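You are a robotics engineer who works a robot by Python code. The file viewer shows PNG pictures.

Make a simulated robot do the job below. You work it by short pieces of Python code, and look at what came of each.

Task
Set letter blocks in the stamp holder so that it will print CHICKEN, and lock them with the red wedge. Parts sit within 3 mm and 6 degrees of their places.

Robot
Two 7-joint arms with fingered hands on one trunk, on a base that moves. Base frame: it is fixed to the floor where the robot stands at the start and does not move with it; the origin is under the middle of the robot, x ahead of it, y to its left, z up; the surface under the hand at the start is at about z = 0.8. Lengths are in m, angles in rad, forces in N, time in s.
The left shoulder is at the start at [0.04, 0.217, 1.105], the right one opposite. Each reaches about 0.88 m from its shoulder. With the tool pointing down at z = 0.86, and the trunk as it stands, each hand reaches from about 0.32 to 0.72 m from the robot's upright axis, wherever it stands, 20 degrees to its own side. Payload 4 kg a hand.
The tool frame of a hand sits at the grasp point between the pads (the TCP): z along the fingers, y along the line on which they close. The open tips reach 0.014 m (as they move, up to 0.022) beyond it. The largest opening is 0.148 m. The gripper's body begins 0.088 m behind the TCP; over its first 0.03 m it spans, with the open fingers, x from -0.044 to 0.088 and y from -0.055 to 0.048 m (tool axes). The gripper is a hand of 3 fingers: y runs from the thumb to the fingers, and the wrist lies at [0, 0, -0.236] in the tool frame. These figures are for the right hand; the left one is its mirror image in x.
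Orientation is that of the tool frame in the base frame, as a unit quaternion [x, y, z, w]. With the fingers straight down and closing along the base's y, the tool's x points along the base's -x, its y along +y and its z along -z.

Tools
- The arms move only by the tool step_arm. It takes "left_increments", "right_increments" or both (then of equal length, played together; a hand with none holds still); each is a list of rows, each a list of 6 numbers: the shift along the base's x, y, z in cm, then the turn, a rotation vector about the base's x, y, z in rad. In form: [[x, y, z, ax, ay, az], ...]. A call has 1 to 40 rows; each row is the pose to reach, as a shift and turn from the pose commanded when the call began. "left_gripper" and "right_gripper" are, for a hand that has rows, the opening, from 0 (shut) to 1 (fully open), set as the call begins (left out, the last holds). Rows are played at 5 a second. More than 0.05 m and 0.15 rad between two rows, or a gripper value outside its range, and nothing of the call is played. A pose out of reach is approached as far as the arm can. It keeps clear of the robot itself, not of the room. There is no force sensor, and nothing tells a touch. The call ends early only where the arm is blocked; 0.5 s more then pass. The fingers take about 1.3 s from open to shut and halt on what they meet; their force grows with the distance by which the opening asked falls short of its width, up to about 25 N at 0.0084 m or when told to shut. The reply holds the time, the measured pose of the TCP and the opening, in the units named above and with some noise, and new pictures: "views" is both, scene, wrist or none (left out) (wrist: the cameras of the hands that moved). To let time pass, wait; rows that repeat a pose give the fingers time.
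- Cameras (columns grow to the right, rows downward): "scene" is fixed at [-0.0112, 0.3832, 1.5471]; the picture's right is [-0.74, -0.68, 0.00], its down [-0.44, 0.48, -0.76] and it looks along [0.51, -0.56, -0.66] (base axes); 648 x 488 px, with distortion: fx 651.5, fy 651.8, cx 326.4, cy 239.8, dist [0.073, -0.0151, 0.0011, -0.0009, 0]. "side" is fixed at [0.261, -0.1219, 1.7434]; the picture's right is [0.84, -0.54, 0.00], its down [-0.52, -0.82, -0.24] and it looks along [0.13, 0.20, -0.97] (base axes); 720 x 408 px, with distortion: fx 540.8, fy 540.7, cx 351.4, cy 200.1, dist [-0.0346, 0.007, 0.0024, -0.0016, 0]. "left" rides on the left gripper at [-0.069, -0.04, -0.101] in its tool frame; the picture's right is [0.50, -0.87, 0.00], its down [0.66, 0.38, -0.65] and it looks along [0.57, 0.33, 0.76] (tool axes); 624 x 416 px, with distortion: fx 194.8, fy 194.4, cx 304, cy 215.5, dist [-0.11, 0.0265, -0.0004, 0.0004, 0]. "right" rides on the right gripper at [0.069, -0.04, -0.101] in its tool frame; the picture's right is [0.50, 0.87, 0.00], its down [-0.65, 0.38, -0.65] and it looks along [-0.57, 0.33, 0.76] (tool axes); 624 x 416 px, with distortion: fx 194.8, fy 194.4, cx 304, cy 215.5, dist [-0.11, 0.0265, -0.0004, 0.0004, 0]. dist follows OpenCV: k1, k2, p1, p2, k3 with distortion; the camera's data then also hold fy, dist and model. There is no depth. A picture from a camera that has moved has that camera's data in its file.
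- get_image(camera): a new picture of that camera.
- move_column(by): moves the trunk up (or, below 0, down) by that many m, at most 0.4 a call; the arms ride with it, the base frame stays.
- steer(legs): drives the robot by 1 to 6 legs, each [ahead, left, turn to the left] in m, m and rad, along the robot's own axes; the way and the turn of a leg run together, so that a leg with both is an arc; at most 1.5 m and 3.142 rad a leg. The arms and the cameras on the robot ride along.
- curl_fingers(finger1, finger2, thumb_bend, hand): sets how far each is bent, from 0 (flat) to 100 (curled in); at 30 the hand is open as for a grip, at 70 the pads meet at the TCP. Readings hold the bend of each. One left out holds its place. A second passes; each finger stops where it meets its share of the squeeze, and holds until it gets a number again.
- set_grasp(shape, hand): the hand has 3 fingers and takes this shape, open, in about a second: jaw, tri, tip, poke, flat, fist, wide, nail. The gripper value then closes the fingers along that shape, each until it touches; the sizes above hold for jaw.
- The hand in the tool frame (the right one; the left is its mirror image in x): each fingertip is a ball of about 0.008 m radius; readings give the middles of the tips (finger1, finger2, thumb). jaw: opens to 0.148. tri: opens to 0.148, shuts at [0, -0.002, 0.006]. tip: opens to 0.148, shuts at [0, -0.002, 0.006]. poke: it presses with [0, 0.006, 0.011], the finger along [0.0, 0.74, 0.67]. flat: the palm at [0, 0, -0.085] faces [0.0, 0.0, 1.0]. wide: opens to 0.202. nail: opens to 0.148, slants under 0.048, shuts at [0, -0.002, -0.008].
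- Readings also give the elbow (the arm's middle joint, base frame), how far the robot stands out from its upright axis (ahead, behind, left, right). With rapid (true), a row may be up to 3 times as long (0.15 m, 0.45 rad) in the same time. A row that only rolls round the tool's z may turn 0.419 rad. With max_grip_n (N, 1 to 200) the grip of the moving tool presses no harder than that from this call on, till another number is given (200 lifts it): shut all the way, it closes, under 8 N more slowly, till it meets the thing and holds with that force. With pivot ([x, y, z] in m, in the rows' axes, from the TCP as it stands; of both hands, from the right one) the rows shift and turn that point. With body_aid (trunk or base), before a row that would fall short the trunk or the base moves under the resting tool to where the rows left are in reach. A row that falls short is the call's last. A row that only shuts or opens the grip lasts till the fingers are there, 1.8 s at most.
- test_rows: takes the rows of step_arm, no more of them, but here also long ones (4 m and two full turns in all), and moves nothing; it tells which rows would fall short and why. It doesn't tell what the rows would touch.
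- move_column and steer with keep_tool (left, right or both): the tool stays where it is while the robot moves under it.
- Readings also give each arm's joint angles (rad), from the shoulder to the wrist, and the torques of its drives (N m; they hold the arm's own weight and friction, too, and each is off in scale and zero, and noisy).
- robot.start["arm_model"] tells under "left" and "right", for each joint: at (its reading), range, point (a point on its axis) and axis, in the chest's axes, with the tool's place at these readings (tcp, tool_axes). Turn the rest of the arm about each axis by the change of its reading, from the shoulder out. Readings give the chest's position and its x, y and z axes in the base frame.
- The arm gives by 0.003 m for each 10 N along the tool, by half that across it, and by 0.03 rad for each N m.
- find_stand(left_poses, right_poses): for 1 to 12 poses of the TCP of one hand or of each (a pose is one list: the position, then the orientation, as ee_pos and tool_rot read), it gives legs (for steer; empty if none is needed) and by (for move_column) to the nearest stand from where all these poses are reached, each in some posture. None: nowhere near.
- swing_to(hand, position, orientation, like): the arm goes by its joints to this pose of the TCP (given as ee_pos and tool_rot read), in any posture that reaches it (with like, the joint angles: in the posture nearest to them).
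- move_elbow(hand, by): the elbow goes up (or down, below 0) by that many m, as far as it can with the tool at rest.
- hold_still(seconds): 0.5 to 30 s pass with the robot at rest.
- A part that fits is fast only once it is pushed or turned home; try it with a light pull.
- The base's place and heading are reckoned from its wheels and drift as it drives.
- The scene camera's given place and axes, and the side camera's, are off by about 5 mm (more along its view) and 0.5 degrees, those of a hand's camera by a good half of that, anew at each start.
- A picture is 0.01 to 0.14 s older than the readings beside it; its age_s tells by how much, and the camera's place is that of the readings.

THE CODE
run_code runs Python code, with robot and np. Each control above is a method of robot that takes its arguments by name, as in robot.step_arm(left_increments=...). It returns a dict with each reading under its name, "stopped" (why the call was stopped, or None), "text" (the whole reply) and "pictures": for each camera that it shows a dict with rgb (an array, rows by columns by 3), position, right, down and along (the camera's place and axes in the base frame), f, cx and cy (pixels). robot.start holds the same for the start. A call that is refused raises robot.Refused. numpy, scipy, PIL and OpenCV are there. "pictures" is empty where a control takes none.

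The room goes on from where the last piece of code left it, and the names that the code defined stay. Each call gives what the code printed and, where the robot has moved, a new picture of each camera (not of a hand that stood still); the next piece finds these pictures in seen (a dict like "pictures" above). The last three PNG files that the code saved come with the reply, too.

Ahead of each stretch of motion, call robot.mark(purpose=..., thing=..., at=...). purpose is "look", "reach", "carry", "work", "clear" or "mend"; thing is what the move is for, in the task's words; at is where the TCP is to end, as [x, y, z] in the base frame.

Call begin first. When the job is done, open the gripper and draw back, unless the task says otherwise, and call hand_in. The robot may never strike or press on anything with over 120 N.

Request:
begin()

```text
The code runs in /workdir/runs/start0.
time_s: 0.0
left_ee_pos: [0.4272, 0.1498, 1.1151]
left_tool_rot: [-0.001, 1.0, 0.0, 0.0]
left_grip_width: 0.148
left_shape: jaw
left_bend: [30.0, 30.0, 30.0]
left_fingertips: [[-0.0712, 0.0415, 0.0053], [0.0718, 0.0414, 0.006], [0.0002, -0.082, 0.0058]]
left_joint angles: [2.129, 0.588, -1.539, 1.761, -1.859, 2.265, -1.143]
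left_joint torques: [15.09, -0.22, 5.51, -3.23, -0.03, 0.26, 0.1]
left_elbow: [0.3122, 0.3929, 1.2783]
right_ee_pos: [0.4655, -0.1915, 1.152]
right_tool_rot: [0.0, 1.0, 0.0, 0.0]
right_grip_width: 0.1478
right_shape: jaw
right_bend: [30.0, 30.0, 30.0]
right_fingertips: [[0.0708, 0.0412, 0.0063], [-0.0712, 0.0416, 0.0054], [-0.0001, -0.0818, 0.0058]]
right_joint angles: [2.225, 0.599, -1.662, 1.538, -1.916, 2.363, 1.681]
right_joint torques: [12.76, -2.11, 6.58, -3.09, -0.07, -0.09, -0.07]
right_elbow: [0.2952, -0.3964, 1.2983]
trunk travel left (down, up): [-0.275, 0.231]
robot x, y, heading: [0.0015, 0.0007, -0.002]
stands out: [0.547, 0.276, 0.458, 0.468]
chest position: [0.0041, -0.0013, 1.1047]
chest axes: [[1.0, 0.0, -0.0044], [0.0, 1.0, 0.0001], [0.0044, -0.0001, 1.0]]
at 0 s; pictures: scene, right, left, side
```

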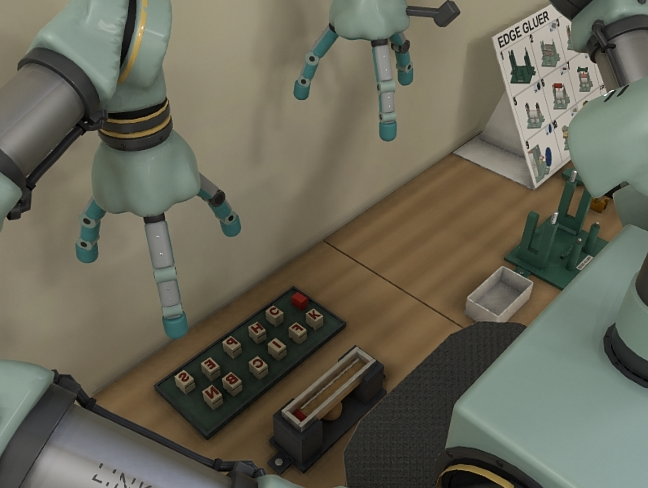

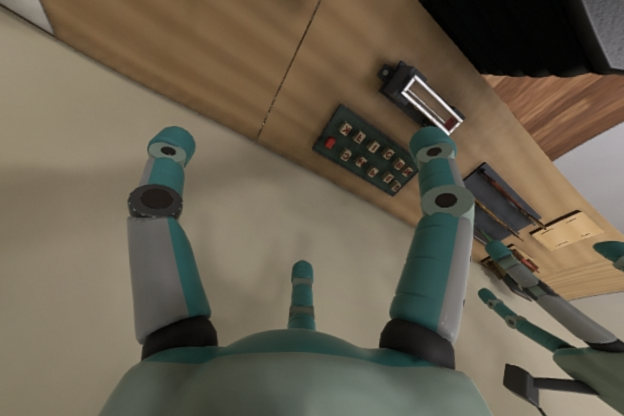

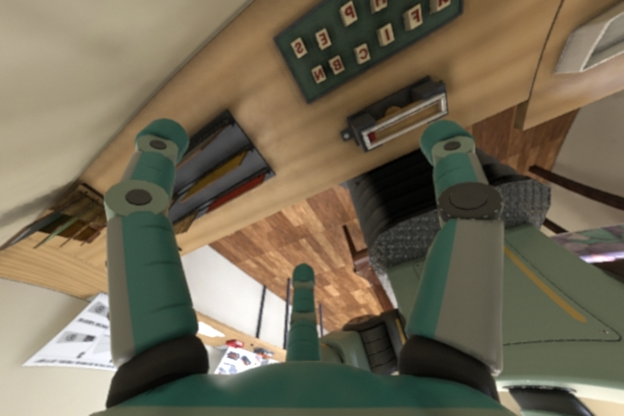

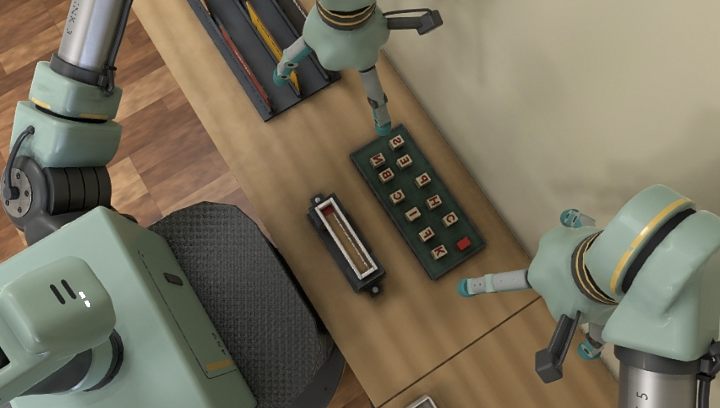

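```python
from PIL import Image
import cv2
print(robot.start.keys())
P=robot.start['pictures']
for k,v in P.items():
    print(k,{a:(b if a!='rgb' else b.shape) for a,b in v.items()})
def crop(p,x0,y0,x1,y1,s,name):
    im=p['rgb'] if isinstance(p,dict) else p
    Image.fromarray(im[y0:y1,x0:x1]).resize(((x1-x0)*s,(y1-y0)*s),Image.BICUBIC).save(name)
crop(P['scene'],140,270,400,488,5,'a.png')
crop(P['side'],290,110,500,310,6,'b.png')
crop(P['left'],260,0,480,170,6,'c.png')
print(robot.start['text'])
print(robot.start['arm_model'])
```

```text
dict_keys(['stopped', 'text', 'time_s', 'left_ee_pos', 'left_tool_rot', 'left_grip_width', 'left_shape', 'left_bend', 'left_fingertips', 'left_joint angles', 'left_joint torques', 'left_elbow', 'right_ee_pos', 'right_tool_rot', 'right_grip_width', 'right_shape', 'right_bend', 'right_fingertips', 'right_joint angles', 'right_joint torques', 'right_elbow', 'trunk travel left (down, up)', 'robot x, y, heading', 'stands out', 'chest position', 'chest axes', 'pictures', 'arm_model'])
scene {'position': array([-0.0112,  0.3832,  1.5471]), 'right': array([-0.7351, -0.678 ,  0.    ]), 'down': array([-0.4445,  0.482 , -0.7551]), 'along': array([ 0.5119, -0.555 , -0.6557]), 'f': 651.5, 'cx': 326.4, 'cy': 239.8, 'fy': 651.8, 'dist': array([ 0.073 , -0.0151,  0.0011, -0.0009,  0.    ]), 'model': 'radial', 'age_s': 0.089, 'rgb': (488, 648, 3)}
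right {'position': array([ 0.3963, -0.2317,  1.2539]), 'right': array([-0.5006,  0.8657,  0.0027]), 'down': array([0.6555, 0.377 , 0.6543]), 'along': array([ 0.5654,  0.3293, -0.7562]), 'f': 194.8, 'cx': 304.0, 'cy': 215.5, 'fy': 194.4, 'dist': array([-0.11  ,  0.0265, -0.0004,  0.0004,  0.    ]), 'model': 'radial', 'age_s': 0.034, 'rgb': (416, 624, 3)}
left {'position': array([0.497 , 0.1119, 1.2192]), 'right': array([-0.4976, -0.8675,  0.0019]), 'down': array([-0.656 ,  0.3777,  0.6535]), 'along': array([-0.5676,  0.324 , -0.7569]), 'f': 194.8, 'cx': 304.0, 'cy': 215.5, 'fy': 194.4, 'dist': array([-0.11  ,  0.0265, -0.0004,  0.0004,  0.    ]), 'model': 'radial', 'age_s': 0.048, 'rgb': (416, 624, 3)}
side {'position': array([ 0.261 , -0.1219,  1.7434]), 'right': array([ 0.8438, -0.5367,  0.    ]), 'down': array([-0.5216, -0.82  , -0.2355]), 'along': array([ 0.1264,  0.1987, -0.9719]), 'f': 540.8, 'cx': 351.4, 'cy': 200.1, 'fy': 540.7, 'dist': array([-0.0346,  0.007 ,  0.0024, -0.0016,  0.    ]), 'model': 'radial', 'age_s': 0.046, 'rgb': (408, 720, 3)}
time_s: 0.0
left_ee_pos: [0.4272, 0.1498, 1.1151]
left_tool_rot: [-0.001, 1.0, 0.0, 0.0]
left_grip_width: 0.148
left_shape: jaw
left_bend: [30.0, 30.0, 30.0]
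left_fingertips: [[-0.0712, 0.0415, 0.0053], [0.0718, 0.0414, 0.006], [0.0002, -0.082, 0.0058]]
left_joint angles: [2.129, 0.588, -1.539, 1.761, -1.859, 2.265, -1.143]
left_joint torques: [15.09, -0.22, 5.51, -3.23, -0.03, 0.26, 0.1]
left_elbow: [0.3122, 0.3929, 1.2783]
right_ee_pos: [0.4655, -0.1915, 1.152]
right_tool_rot: [0.0, 1.0, 0.0, 0.0]
right_grip_width: 0.1478
right_shape: jaw
right_bend: [30.0, 30.0, 30.0]
right_fingertips: [[0.0708, 0.0412, 0.0063], [-0.0712, 0.0416, 0.0054], [-0.0001, -0.0818, 0.0058]]
right_joint angles: [2.225, 0.599, -1.662, 1.538, -1.916, 2.363, 1.681]
right_joint torques: [12.76, -2.11, 6.58, -3.09, -0.07, -0.09, -0.07]
right_elbow: [0.2952, -0.3964, 1.2983]
trunk travel left (down, up): [-0.275, 0.231]
robot x, y, heading: [0.0015, 0.0007, -0.002]
stands out: [0.547, 0.276, 0.458, 0.468]
chest position: [0.0041, -0.0013, 1.1047]
chest axes: [[1.0, 0.0, -0.0044], [0.0, 1.0, 0.0001], [0.0044, -0.0001, 1.0]]
{'left': {'at': [2.12895, 0.58887, -1.53938, 1.76139, -1.85912, 2.26509, -1.14337], 'range': [[-1.15192, 2.96706], [-0.40143, 2.56563], [-2.56563, 2.56563], [0.03491, 2.51327], [-2.86234, 2.86234], [-2.86234, 2.86234], [-3.00197, 3.00197]], 'point': [[0.0352, 0.1465, 0.001], [0.0352, 0.2167, 0.001], [0.1123, 0.2775, 0.0495], [0.3057, 0.3946, 0.1726], [0.3567, 0.3243, 0.2083], [0.4155, 0.1503, 0.2522], [0.4159, 0.1502, 0.1972]], 'axis': [[0.0, -1.0, 0.0001], [-0.5334, 0.0001, 0.8459], [-0.7034, -0.5554, -0.4435], [0.5478, -0.0262, -0.8362], [-0.3113, 0.9214, -0.2328], [0.354, 0.7893, 0.5018], [-0.0069, 0.0011, 1.0]], 'slides': [False, False, False, False, False, False, False], 'tcp': [0.4172, 0.15, 0.0165], 'tool_axes': [[-1.0, -0.0019, -0.0069], [-0.0019, 1.0, -0.0011], [0.0069, -0.0011, -1.0]]}, 'right': {'at': [2.22512, 0.599, -1.66225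, 1.53798, -1.91602, 2.36283, 1.68058], 'range': [[-1.15192, 2.96706], [-0.40143, 2.56563], [-2.56563, 2.56563], [0.03491, 2.51327], [-2.86234, 2.86234], [-2.86234, 2.86234], [-3.00197, 3.00197]], 'point': [[0.0352, -0.1463, 0.001], [0.0352, -0.2164, 0.001], [0.1067, -0.2782, 0.0564], [0.2887, -0.3976, 0.1938], [0.3542, -0.3439, 0.2343], [0.4526, -0.1922, 0.2886], [0.453, -0.1921, 0.2336]], 'axis': [[0.0, -1.0, 0.0001], [0.6121, -0.0001, -0.7908], [0.6531, -0.5638, 0.5056], [-0.5688, 0.0756, 0.819], [0.5211, 0.8036, 0.2877], [-0.0913, 0.8609, -0.5006], [0.0074, 0.0003, -1.0]], 'slides': [False, False, False, False, False, False, False], 'tcp': [0.4544, -0.1921, 0.053], 'tool_axes': [[-1.0, -0.0001, -0.0075], [-0.0001, 1.0, 0.0003], [0.0074, 0.0003, -1.0]]}}
at 0 s; pictures: a.png, b.png, c.png
```

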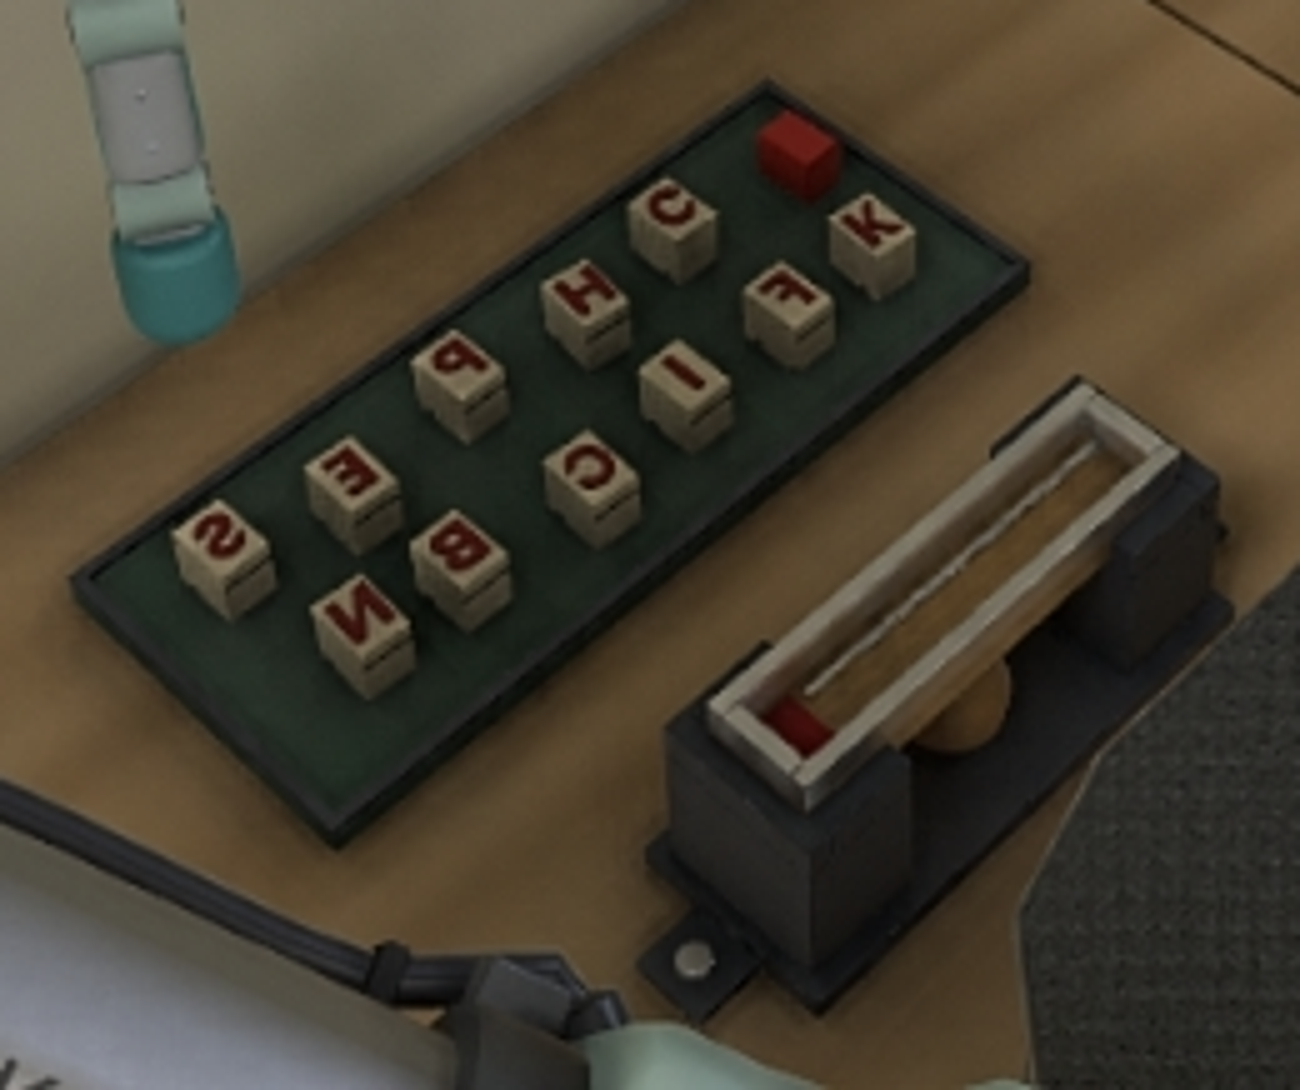

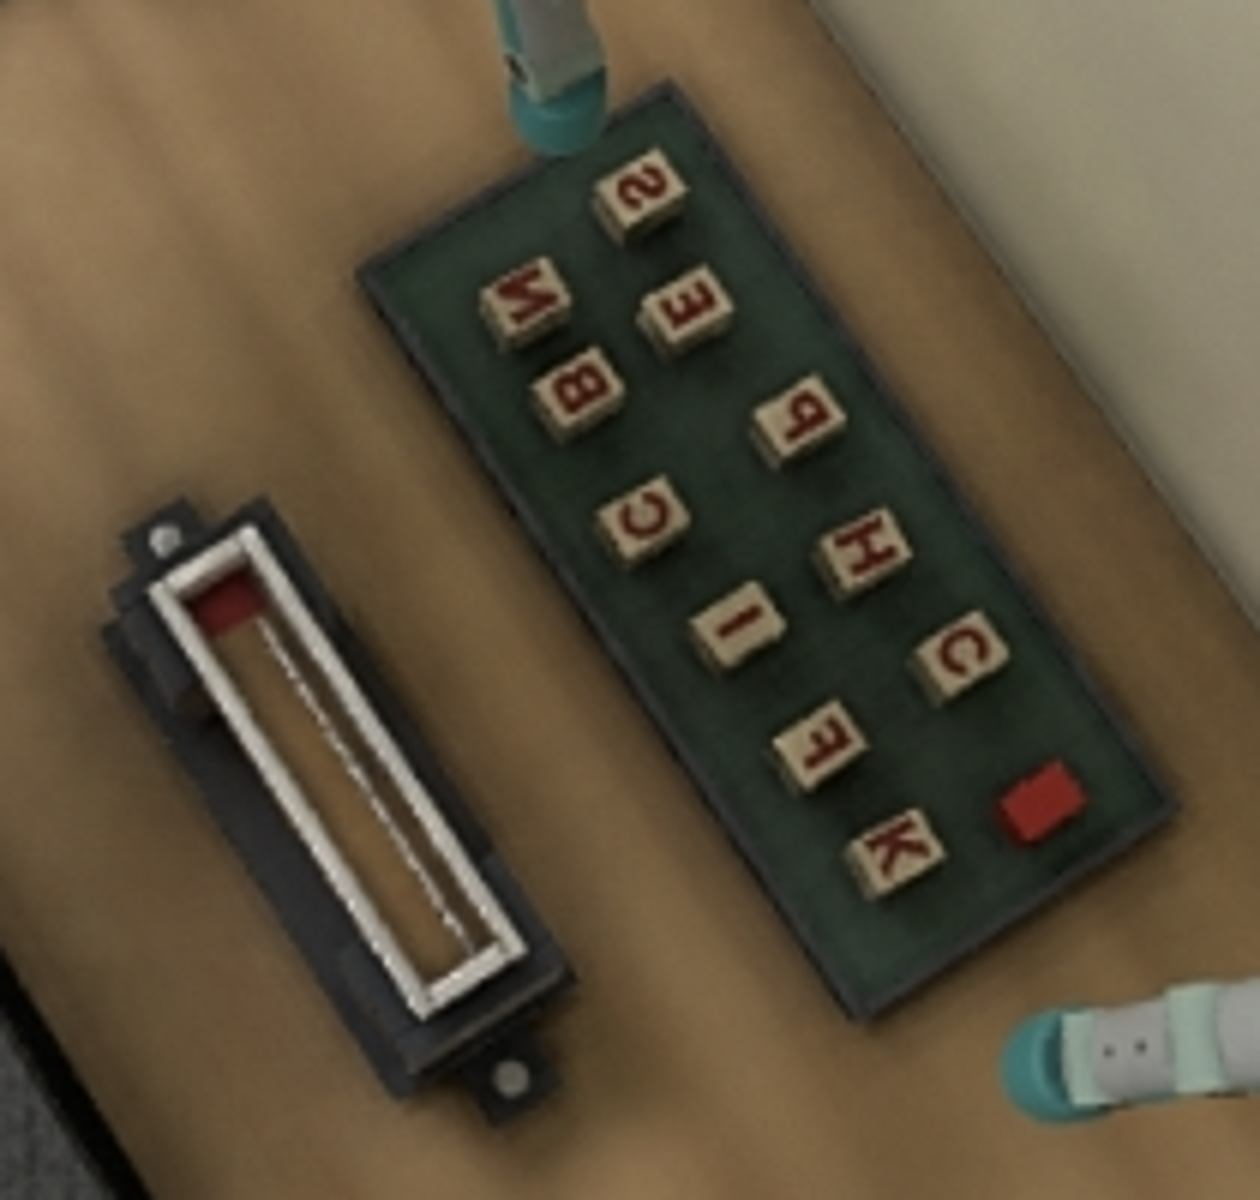

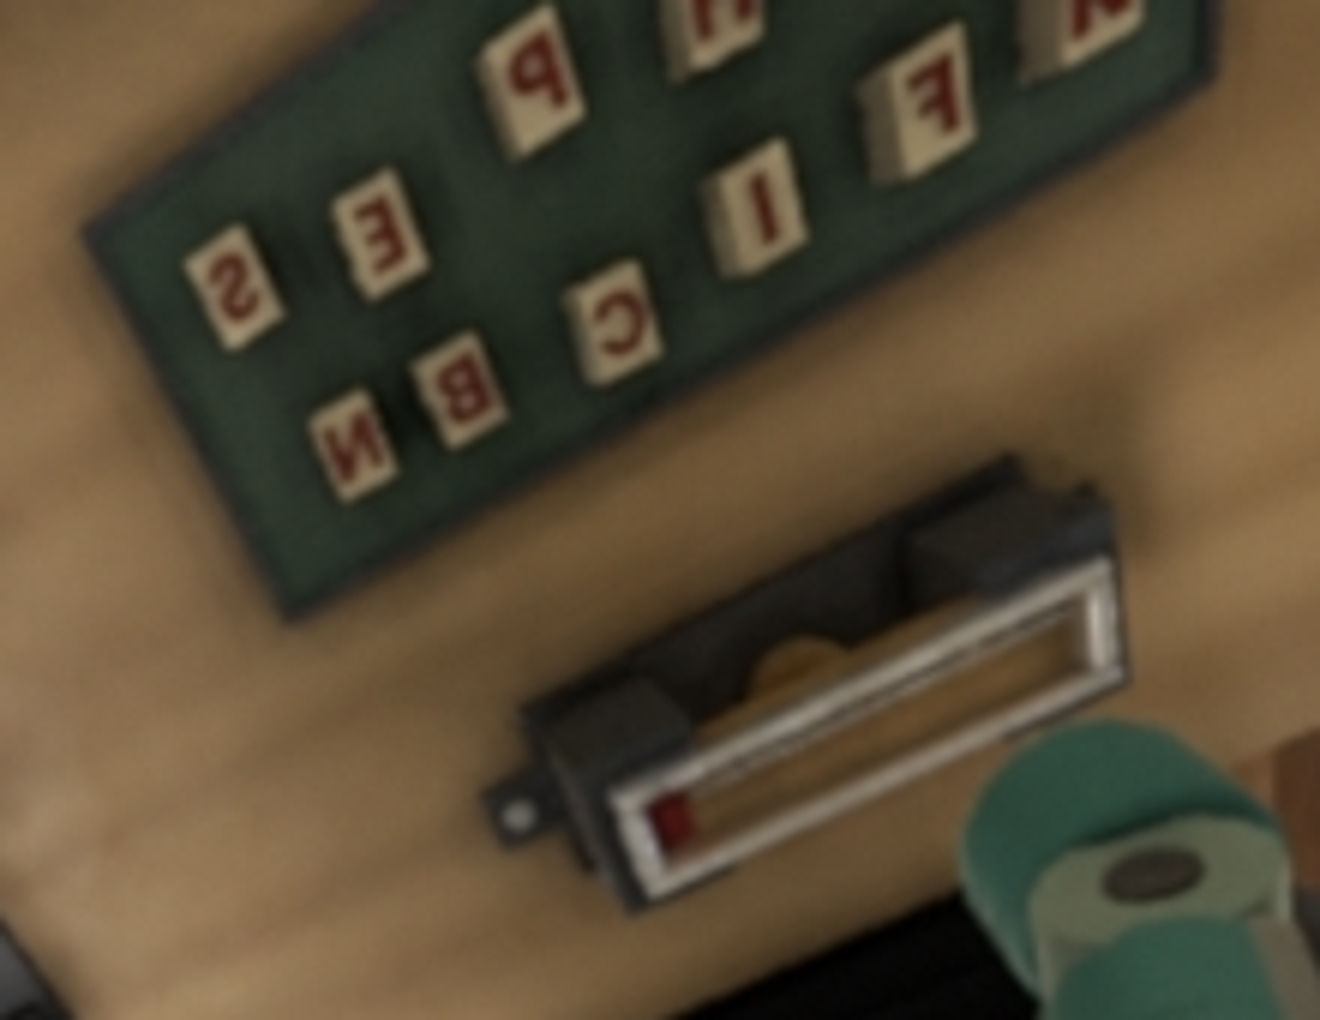

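```python
def avg(cam,n=10):
    ps=[]
    for i in range(n):
        r=robot.get_image(camera=cam)
        ps.append(r['pictures'][cam])
    p=dict(ps[-1])
    p['rgb']=np.mean([q['rgb'].astype(float) for q in ps],0).round().astype(np.uint8)
    for k in ['position','right','down','along']:
        p[k]=np.mean([q[k] for q in ps],0)
    return p
A={c:avg(c,8) for c in ['scene','side','left','right']}
def proj(p,X):
    X=np.atleast_2d(X)-p['position']
    z=X@p['along']; x=X@p['right']/z; y=X@p['down']/z
    k1,k2,p1,p2,k3=p['dist']; r2=x*x+y*y; d=1+k1*r2+k2*r2*r2+k3*r2**3
    xd=x*d+2*p1*x*y+p2*(r2+2*x*x); yd=y*d+p1*(r2+2*y*y)+2*p2*x*y
    return np.c_[p['f']*xd+p['cx'],p['fy']*yd+p['cy']]
def ray(p,uv):
    K=np.array([[p['f'],0,p['cx']],[0,p['fy'],p['cy']],[0,0,1]])
    xy=cv2.undistortPointsIter(np.array(uv,float).reshape(-1,1,2),K,np.array(p['dist']),None,None,(3,100,1e-10)).reshape(-1,2)
    d=xy[:,:1]*p['right']+xy[:,1:]*p['down']+p['along']
    return d/np.linalg.norm(d,axis=1,keepdims=True)
def onz(p,uv,z):
    d=ray(p,uv); t=(z-p['position'][2])/d[:,2]
    return p['position']+d*t[:,None]
def tri(obs):
    M=np.zeros((3,3));b=np.zeros(3)
    for p,uv in obs:
        d=ray(p,uv)[0];Q=np.eye(3)-np.outer(d,d);M+=Q;b+=Q@p['position']
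    X=np.linalg.solve(M,b)
    return X,[np.round(proj(p,X)[0]-uv,2) for p,uv in obs]
def cr(p,x0,y0,x1,y1,s,name,gam=0.7):
    im=p['rgb'][y0:y1,x0:x1].astype(np.float32)/255
    im=cv2.resize(im,None,fx=s,fy=s,interpolation=cv2.INTER_LANCZOS4)
    Image.fromarray((np.clip(im,0,1)**gam*255).astype(np.uint8)).save(name)
cr(A['scene'],165,280,335,420,8,'a.png')
cr(A['scene'],260,335,400,485,8,'b.png')
cr(A['right'],300,50,480,210,7,'c.png')
a=lambda u,v:np.array([140+(u+.5)/5-.5,270+(v+.5)/5-.5])
b=lambda u,v:np.array([290+(u+.5)/6-.5,110+(v+.5)/6-.5])
c=lambda u,v:np.array([260+(u+.5)/6-.5,(v+.5)/6-.5])
for n,pa,pb,pc in [('S',(221,535),(643,187),(234,289)),('N',(361,610),(527,294),(353,445)),('C1',(592,466),(645,513),(618,322)),('I',(685,373),(740,620),(763,207)),
  ('h1',(708,703),(248,527),(612,793)),('h2',(806,786),(152,590),(650,900)),('h3',(1180,452),(425,1017),(1126,680)),('h4',(1083,381),(525,948),(1110,556)),
  ('t1',(70,578),(672,80),(82,232)),('t2',(337,828),(357,272),(290,622))]:
    print(n,tri([(A['scene'],a(*pa)),(A['side'],b(*pb)),(A['left'],c(*pc))]), tri([(A['scene'],a(*pa)),(A['side'],b(*pb))])[0])
```

```text
S (array([0.51011418, 0.11175458, 0.82062674]), [array([-3.72, -0.08]), array([1.61, 1.65]), array([1.09, 2.8 ])]) [0.50491315 0.11225273 0.82701271]
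N (array([0.46186111, 0.10179147, 0.8212529 ]), [array([-3.22,  0.04]), array([1.63, 1.8 ]), array([0.41, 2.42])]) [0.45731242 0.10274275 0.82784101]
C1 (array([0.45343046, 0.02608252, 0.82038314]), [array([-2.89, -1.  ]), array([1.46, 2.56]), array([-1.04,  3.13])]) [0.44965249 0.02844023 0.82517712]
I (array([ 0.45898193, -0.01568695,  0.82026837]), [array([-2.55, -1.62]), array([1.52, 2.69]), array([-2.04,  4.03])]) [ 0.4555051  -0.01272654  0.82362237]
h1 (array([0.34926973, 0.07703299, 0.86316817]), [array([-1.69,  0.03]), array([1.21, 1.57]), array([-0.51,  1.47])]) [0.34705811 0.07839856 0.86755916]
h2 (array([0.31481512, 0.07731222, 0.86556171]), [array([-1.45, -0.82]), array([-0.5 ,  1.39]), array([-0.47,  0.14])]) [0.31493091 0.07775907 0.86514882]
h3 (array([ 0.314272  , -0.06407382,  0.86687964]), [array([-0.65, -3.7 ]), array([-0.39,  2.58]), array([-3.9 ,  1.33])]) [ 0.31483717 -0.0620182   0.86163295]
h4 (array([ 0.34855189, -0.06394215,  0.8662509 ]), [array([-1.05, -2.89]), array([0.73, 2.58]), array([-3.85,  2.53])]) [ 0.34765425 -0.06107415  0.86447127]
t1 (array([0.54295575, 0.1412353 , 0.80153223]), [array([-3.74, -0.17]), array([1.8 , 1.37]), array([1.49, 3.12])]) [0.53708527 0.14145565 0.80811307]
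t2 (array([0.42638047, 0.1412734 , 0.80122605]), [array([-3.06,  0.5 ]), array([1.38, 1.38]), array([0.67, 1.59])]) [0.42245997 0.1414783  0.80783611]
at 0 s; pictures: a.png, b.png, c.png
```

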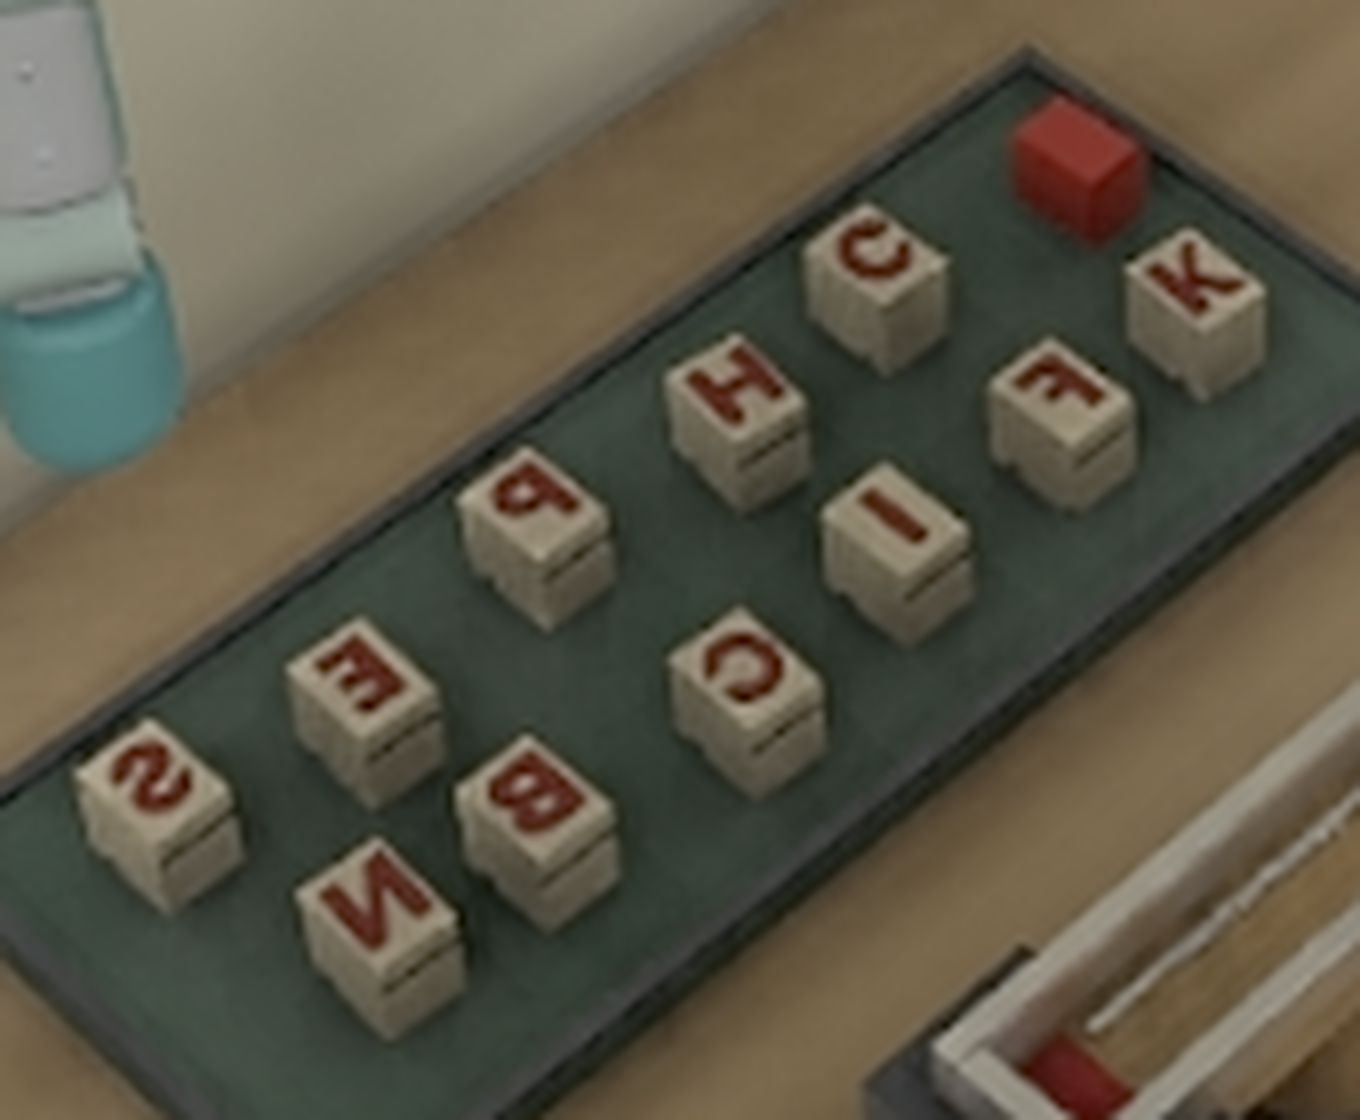

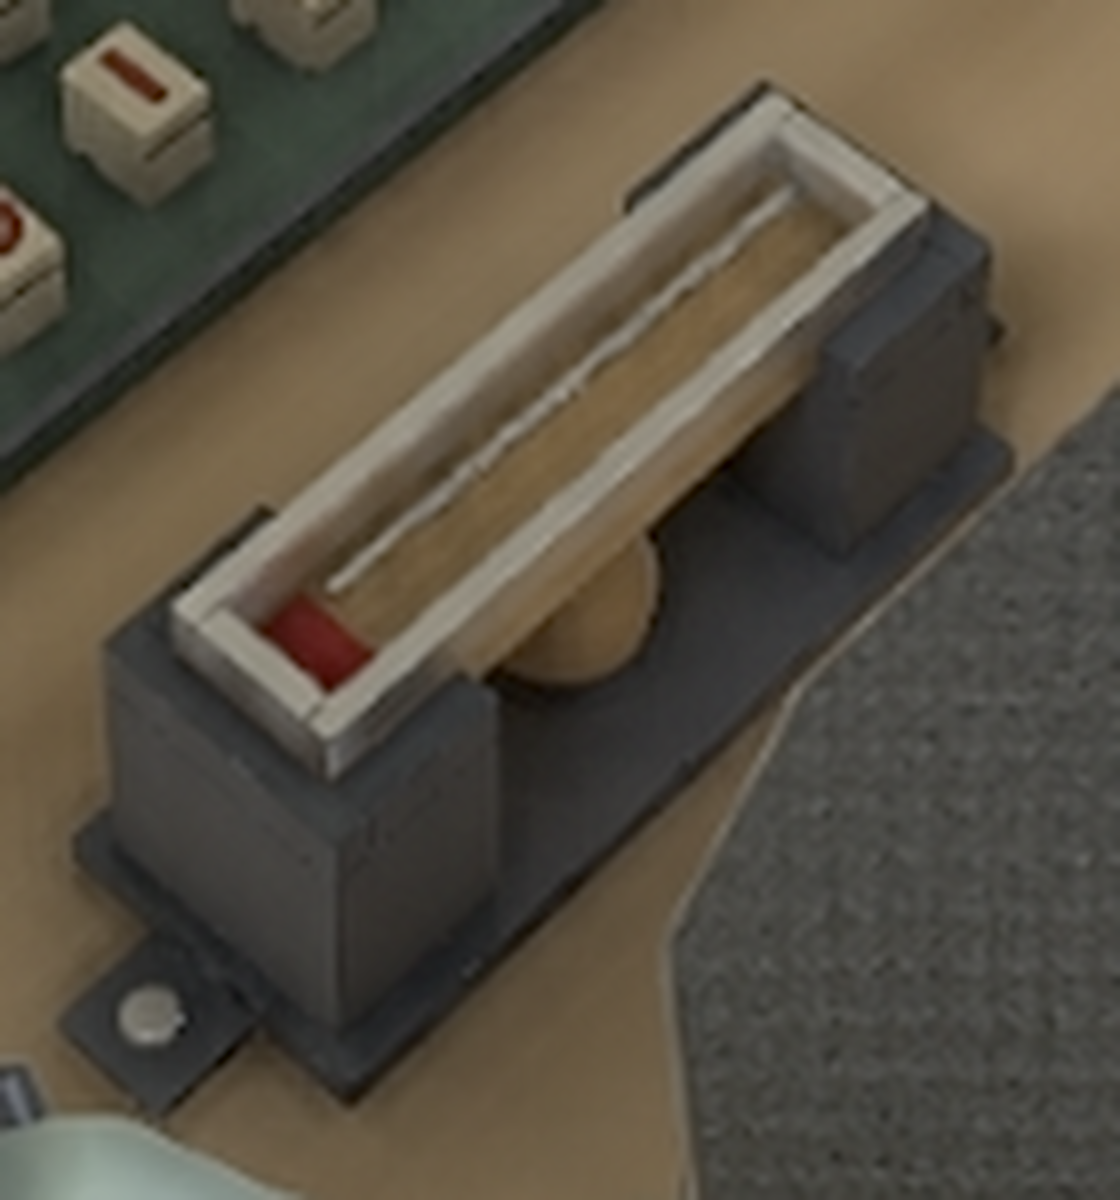

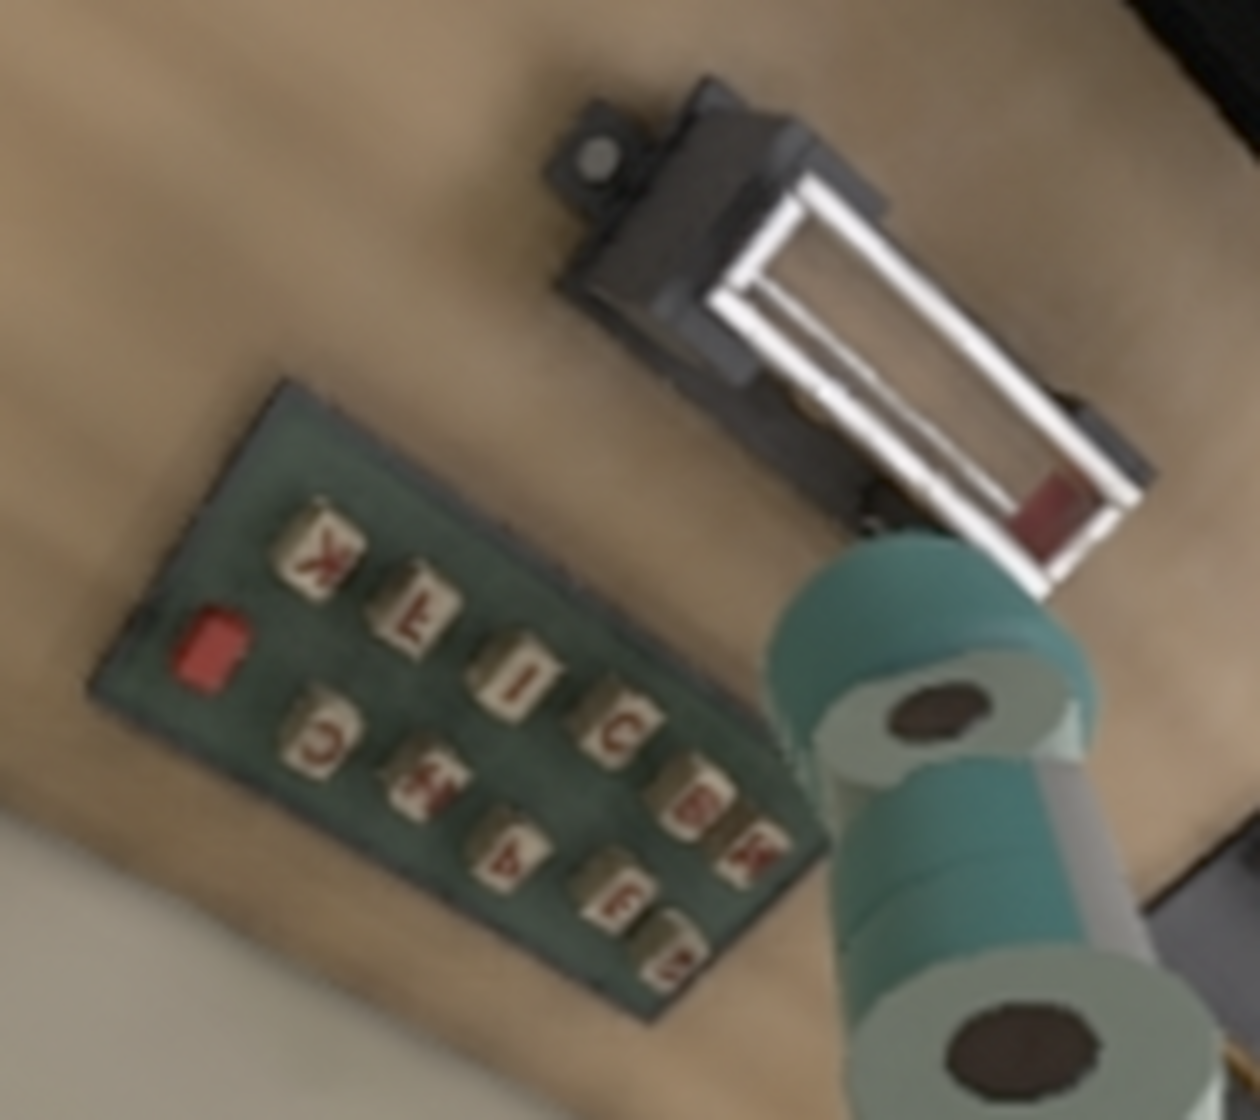

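```python
cr(A['scene'],60,130,260,350,5,'a.png')
cr(A['side'],440,180,680,400,5,'b.png')
cr(A['right'],100,100,520,416,3,'c.png')
print(onz(A['side'],[(410,90),(500,215),(535,255)],0.8))
print(onz(A['scene'],[(325,241),(452,152),(100,405)],0.8))
print(tri([(A['scene'],(470,322)),(A['side'],(345,362))]))
print(tri([(A['scene'],(344,452)),(A['side'],(243,207))]))
print(tri([(A['scene'],(360,421)),(A['side'],(262,225))]))
```

```text
[[ 0.59271498  0.19256722  0.8       ]
 [ 0.59349542 -0.09476504  0.8       ]
 [ 0.60334821 -0.18624949  0.8       ]]
[[ 0.5716869  -0.24515984  0.8       ]
 [ 0.56882196 -0.62777923  0.8       ]
 [ 0.56635371  0.20419542  0.8       ]]
(array([ 0.23180418, -0.15285036,  0.92321457]), [array([1.92, 0.35]), array([ 0.82, -1.49])])
(array([0.21848042, 0.1133158 , 0.96257166]), [array([-3.38, -0.86]), array([-1.12,  2.06])])
(array([0.22916384, 0.07524393, 0.96199245]), [array([-2.59, -0.61]), array([-0.9 ,  1.65])])
at 0 s; pictures: a.png, b.png, c.png
```

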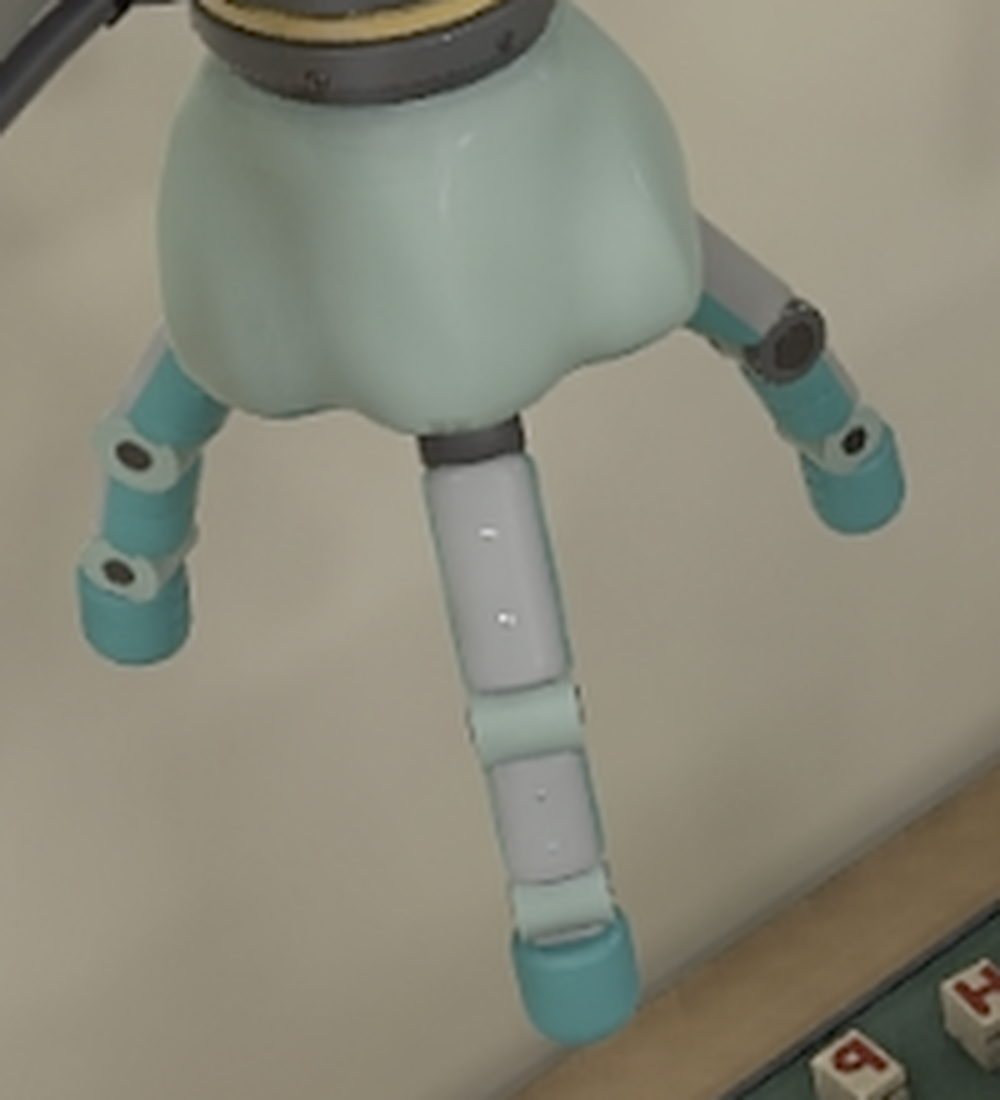

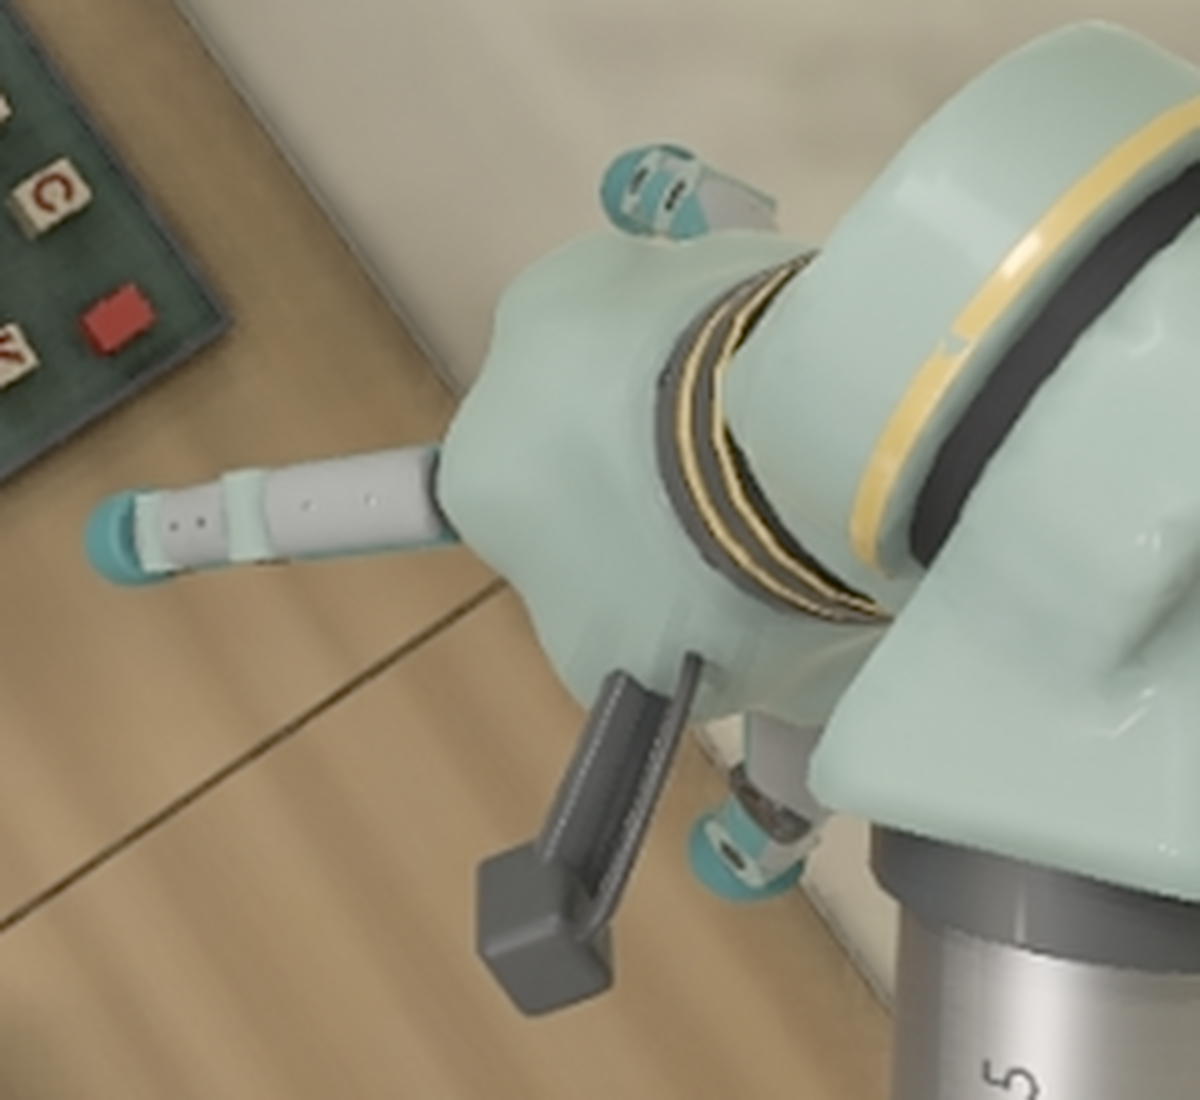

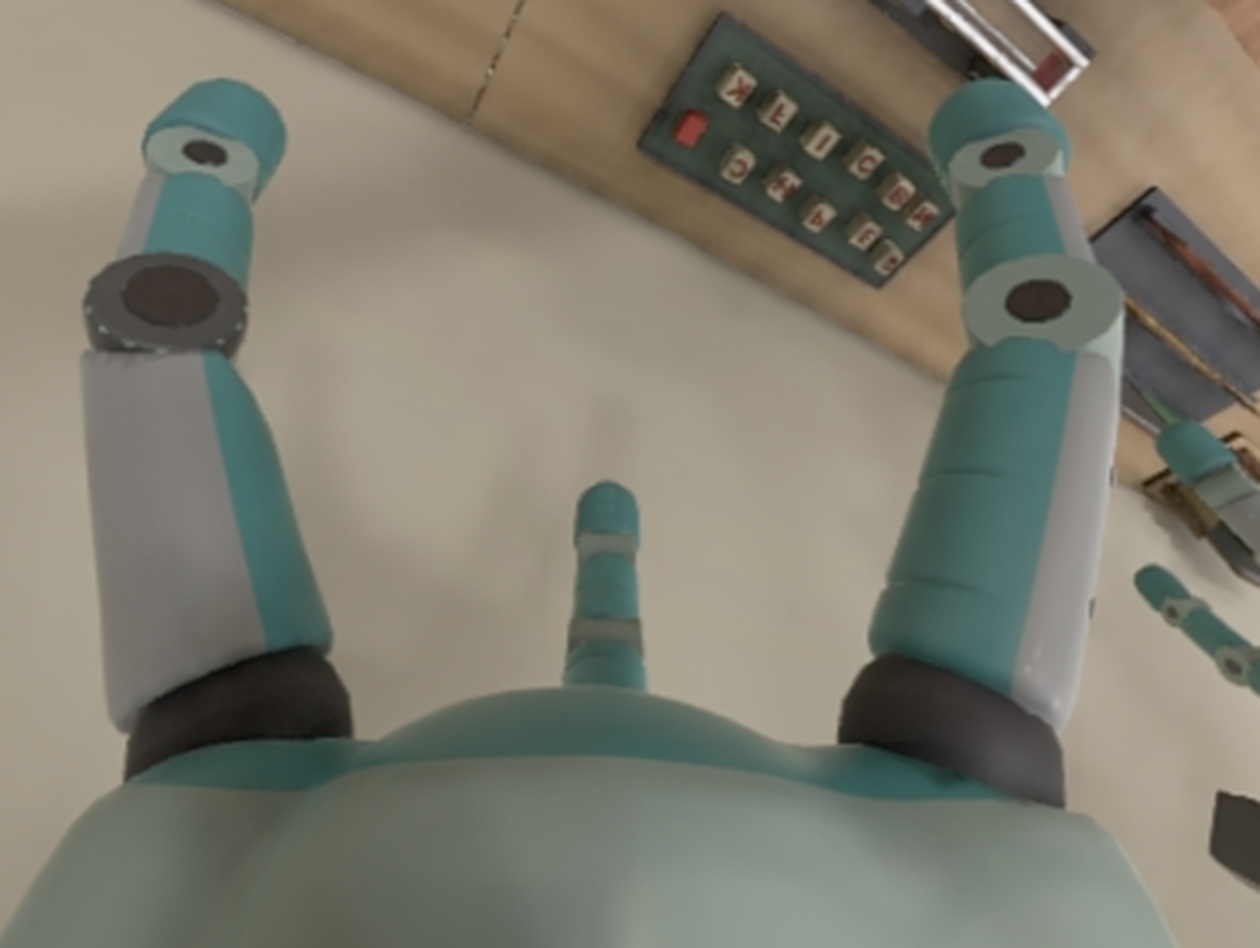

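```python
from scipy.spatial.transform import Rotation as Ro
from scipy.optimize import least_squares
from scipy.ndimage import map_coordinates, gaussian_filter
def rect(p,xr,yr,z,res=0.00025,gam=0.7):
    xs=np.arange(xr[1],xr[0],-res); ys=np.arange(yr[1],yr[0],-res)
    X,Y=np.meshgrid(xs,ys,indexing='ij')
    uv=proj(p,np.c_[X.ravel(),Y.ravel(),np.full(X.size,z)]).astype(np.float32)
    im=cv2.remap(p['rgb'].astype(np.float32)/255,uv[:,0].reshape(X.shape),uv[:,1].reshape(X.shape),cv2.INTER_CUBIC)
    return (np.clip(im,0,1)**gam*255).astype(np.uint8)
ims=[rect(A[k],(0.42,0.55),(-0.14,0.15),0.822) for k in ['side','scene','left','right']]
Image.fromarray(np.vstack(ims[:2])).save('a.png');Image.fromarray(np.vstack(ims[2:])).save('b.png')
ims=[rect(A[k],(0.30,0.365),(-0.09,0.11),0.865,0.0002) for k in ['side','scene','left','right']]
Image.fromarray(np.vstack(ims)).save('c.png')
```

```text
at 0 s; pictures: a.png, b.png, c.png
```

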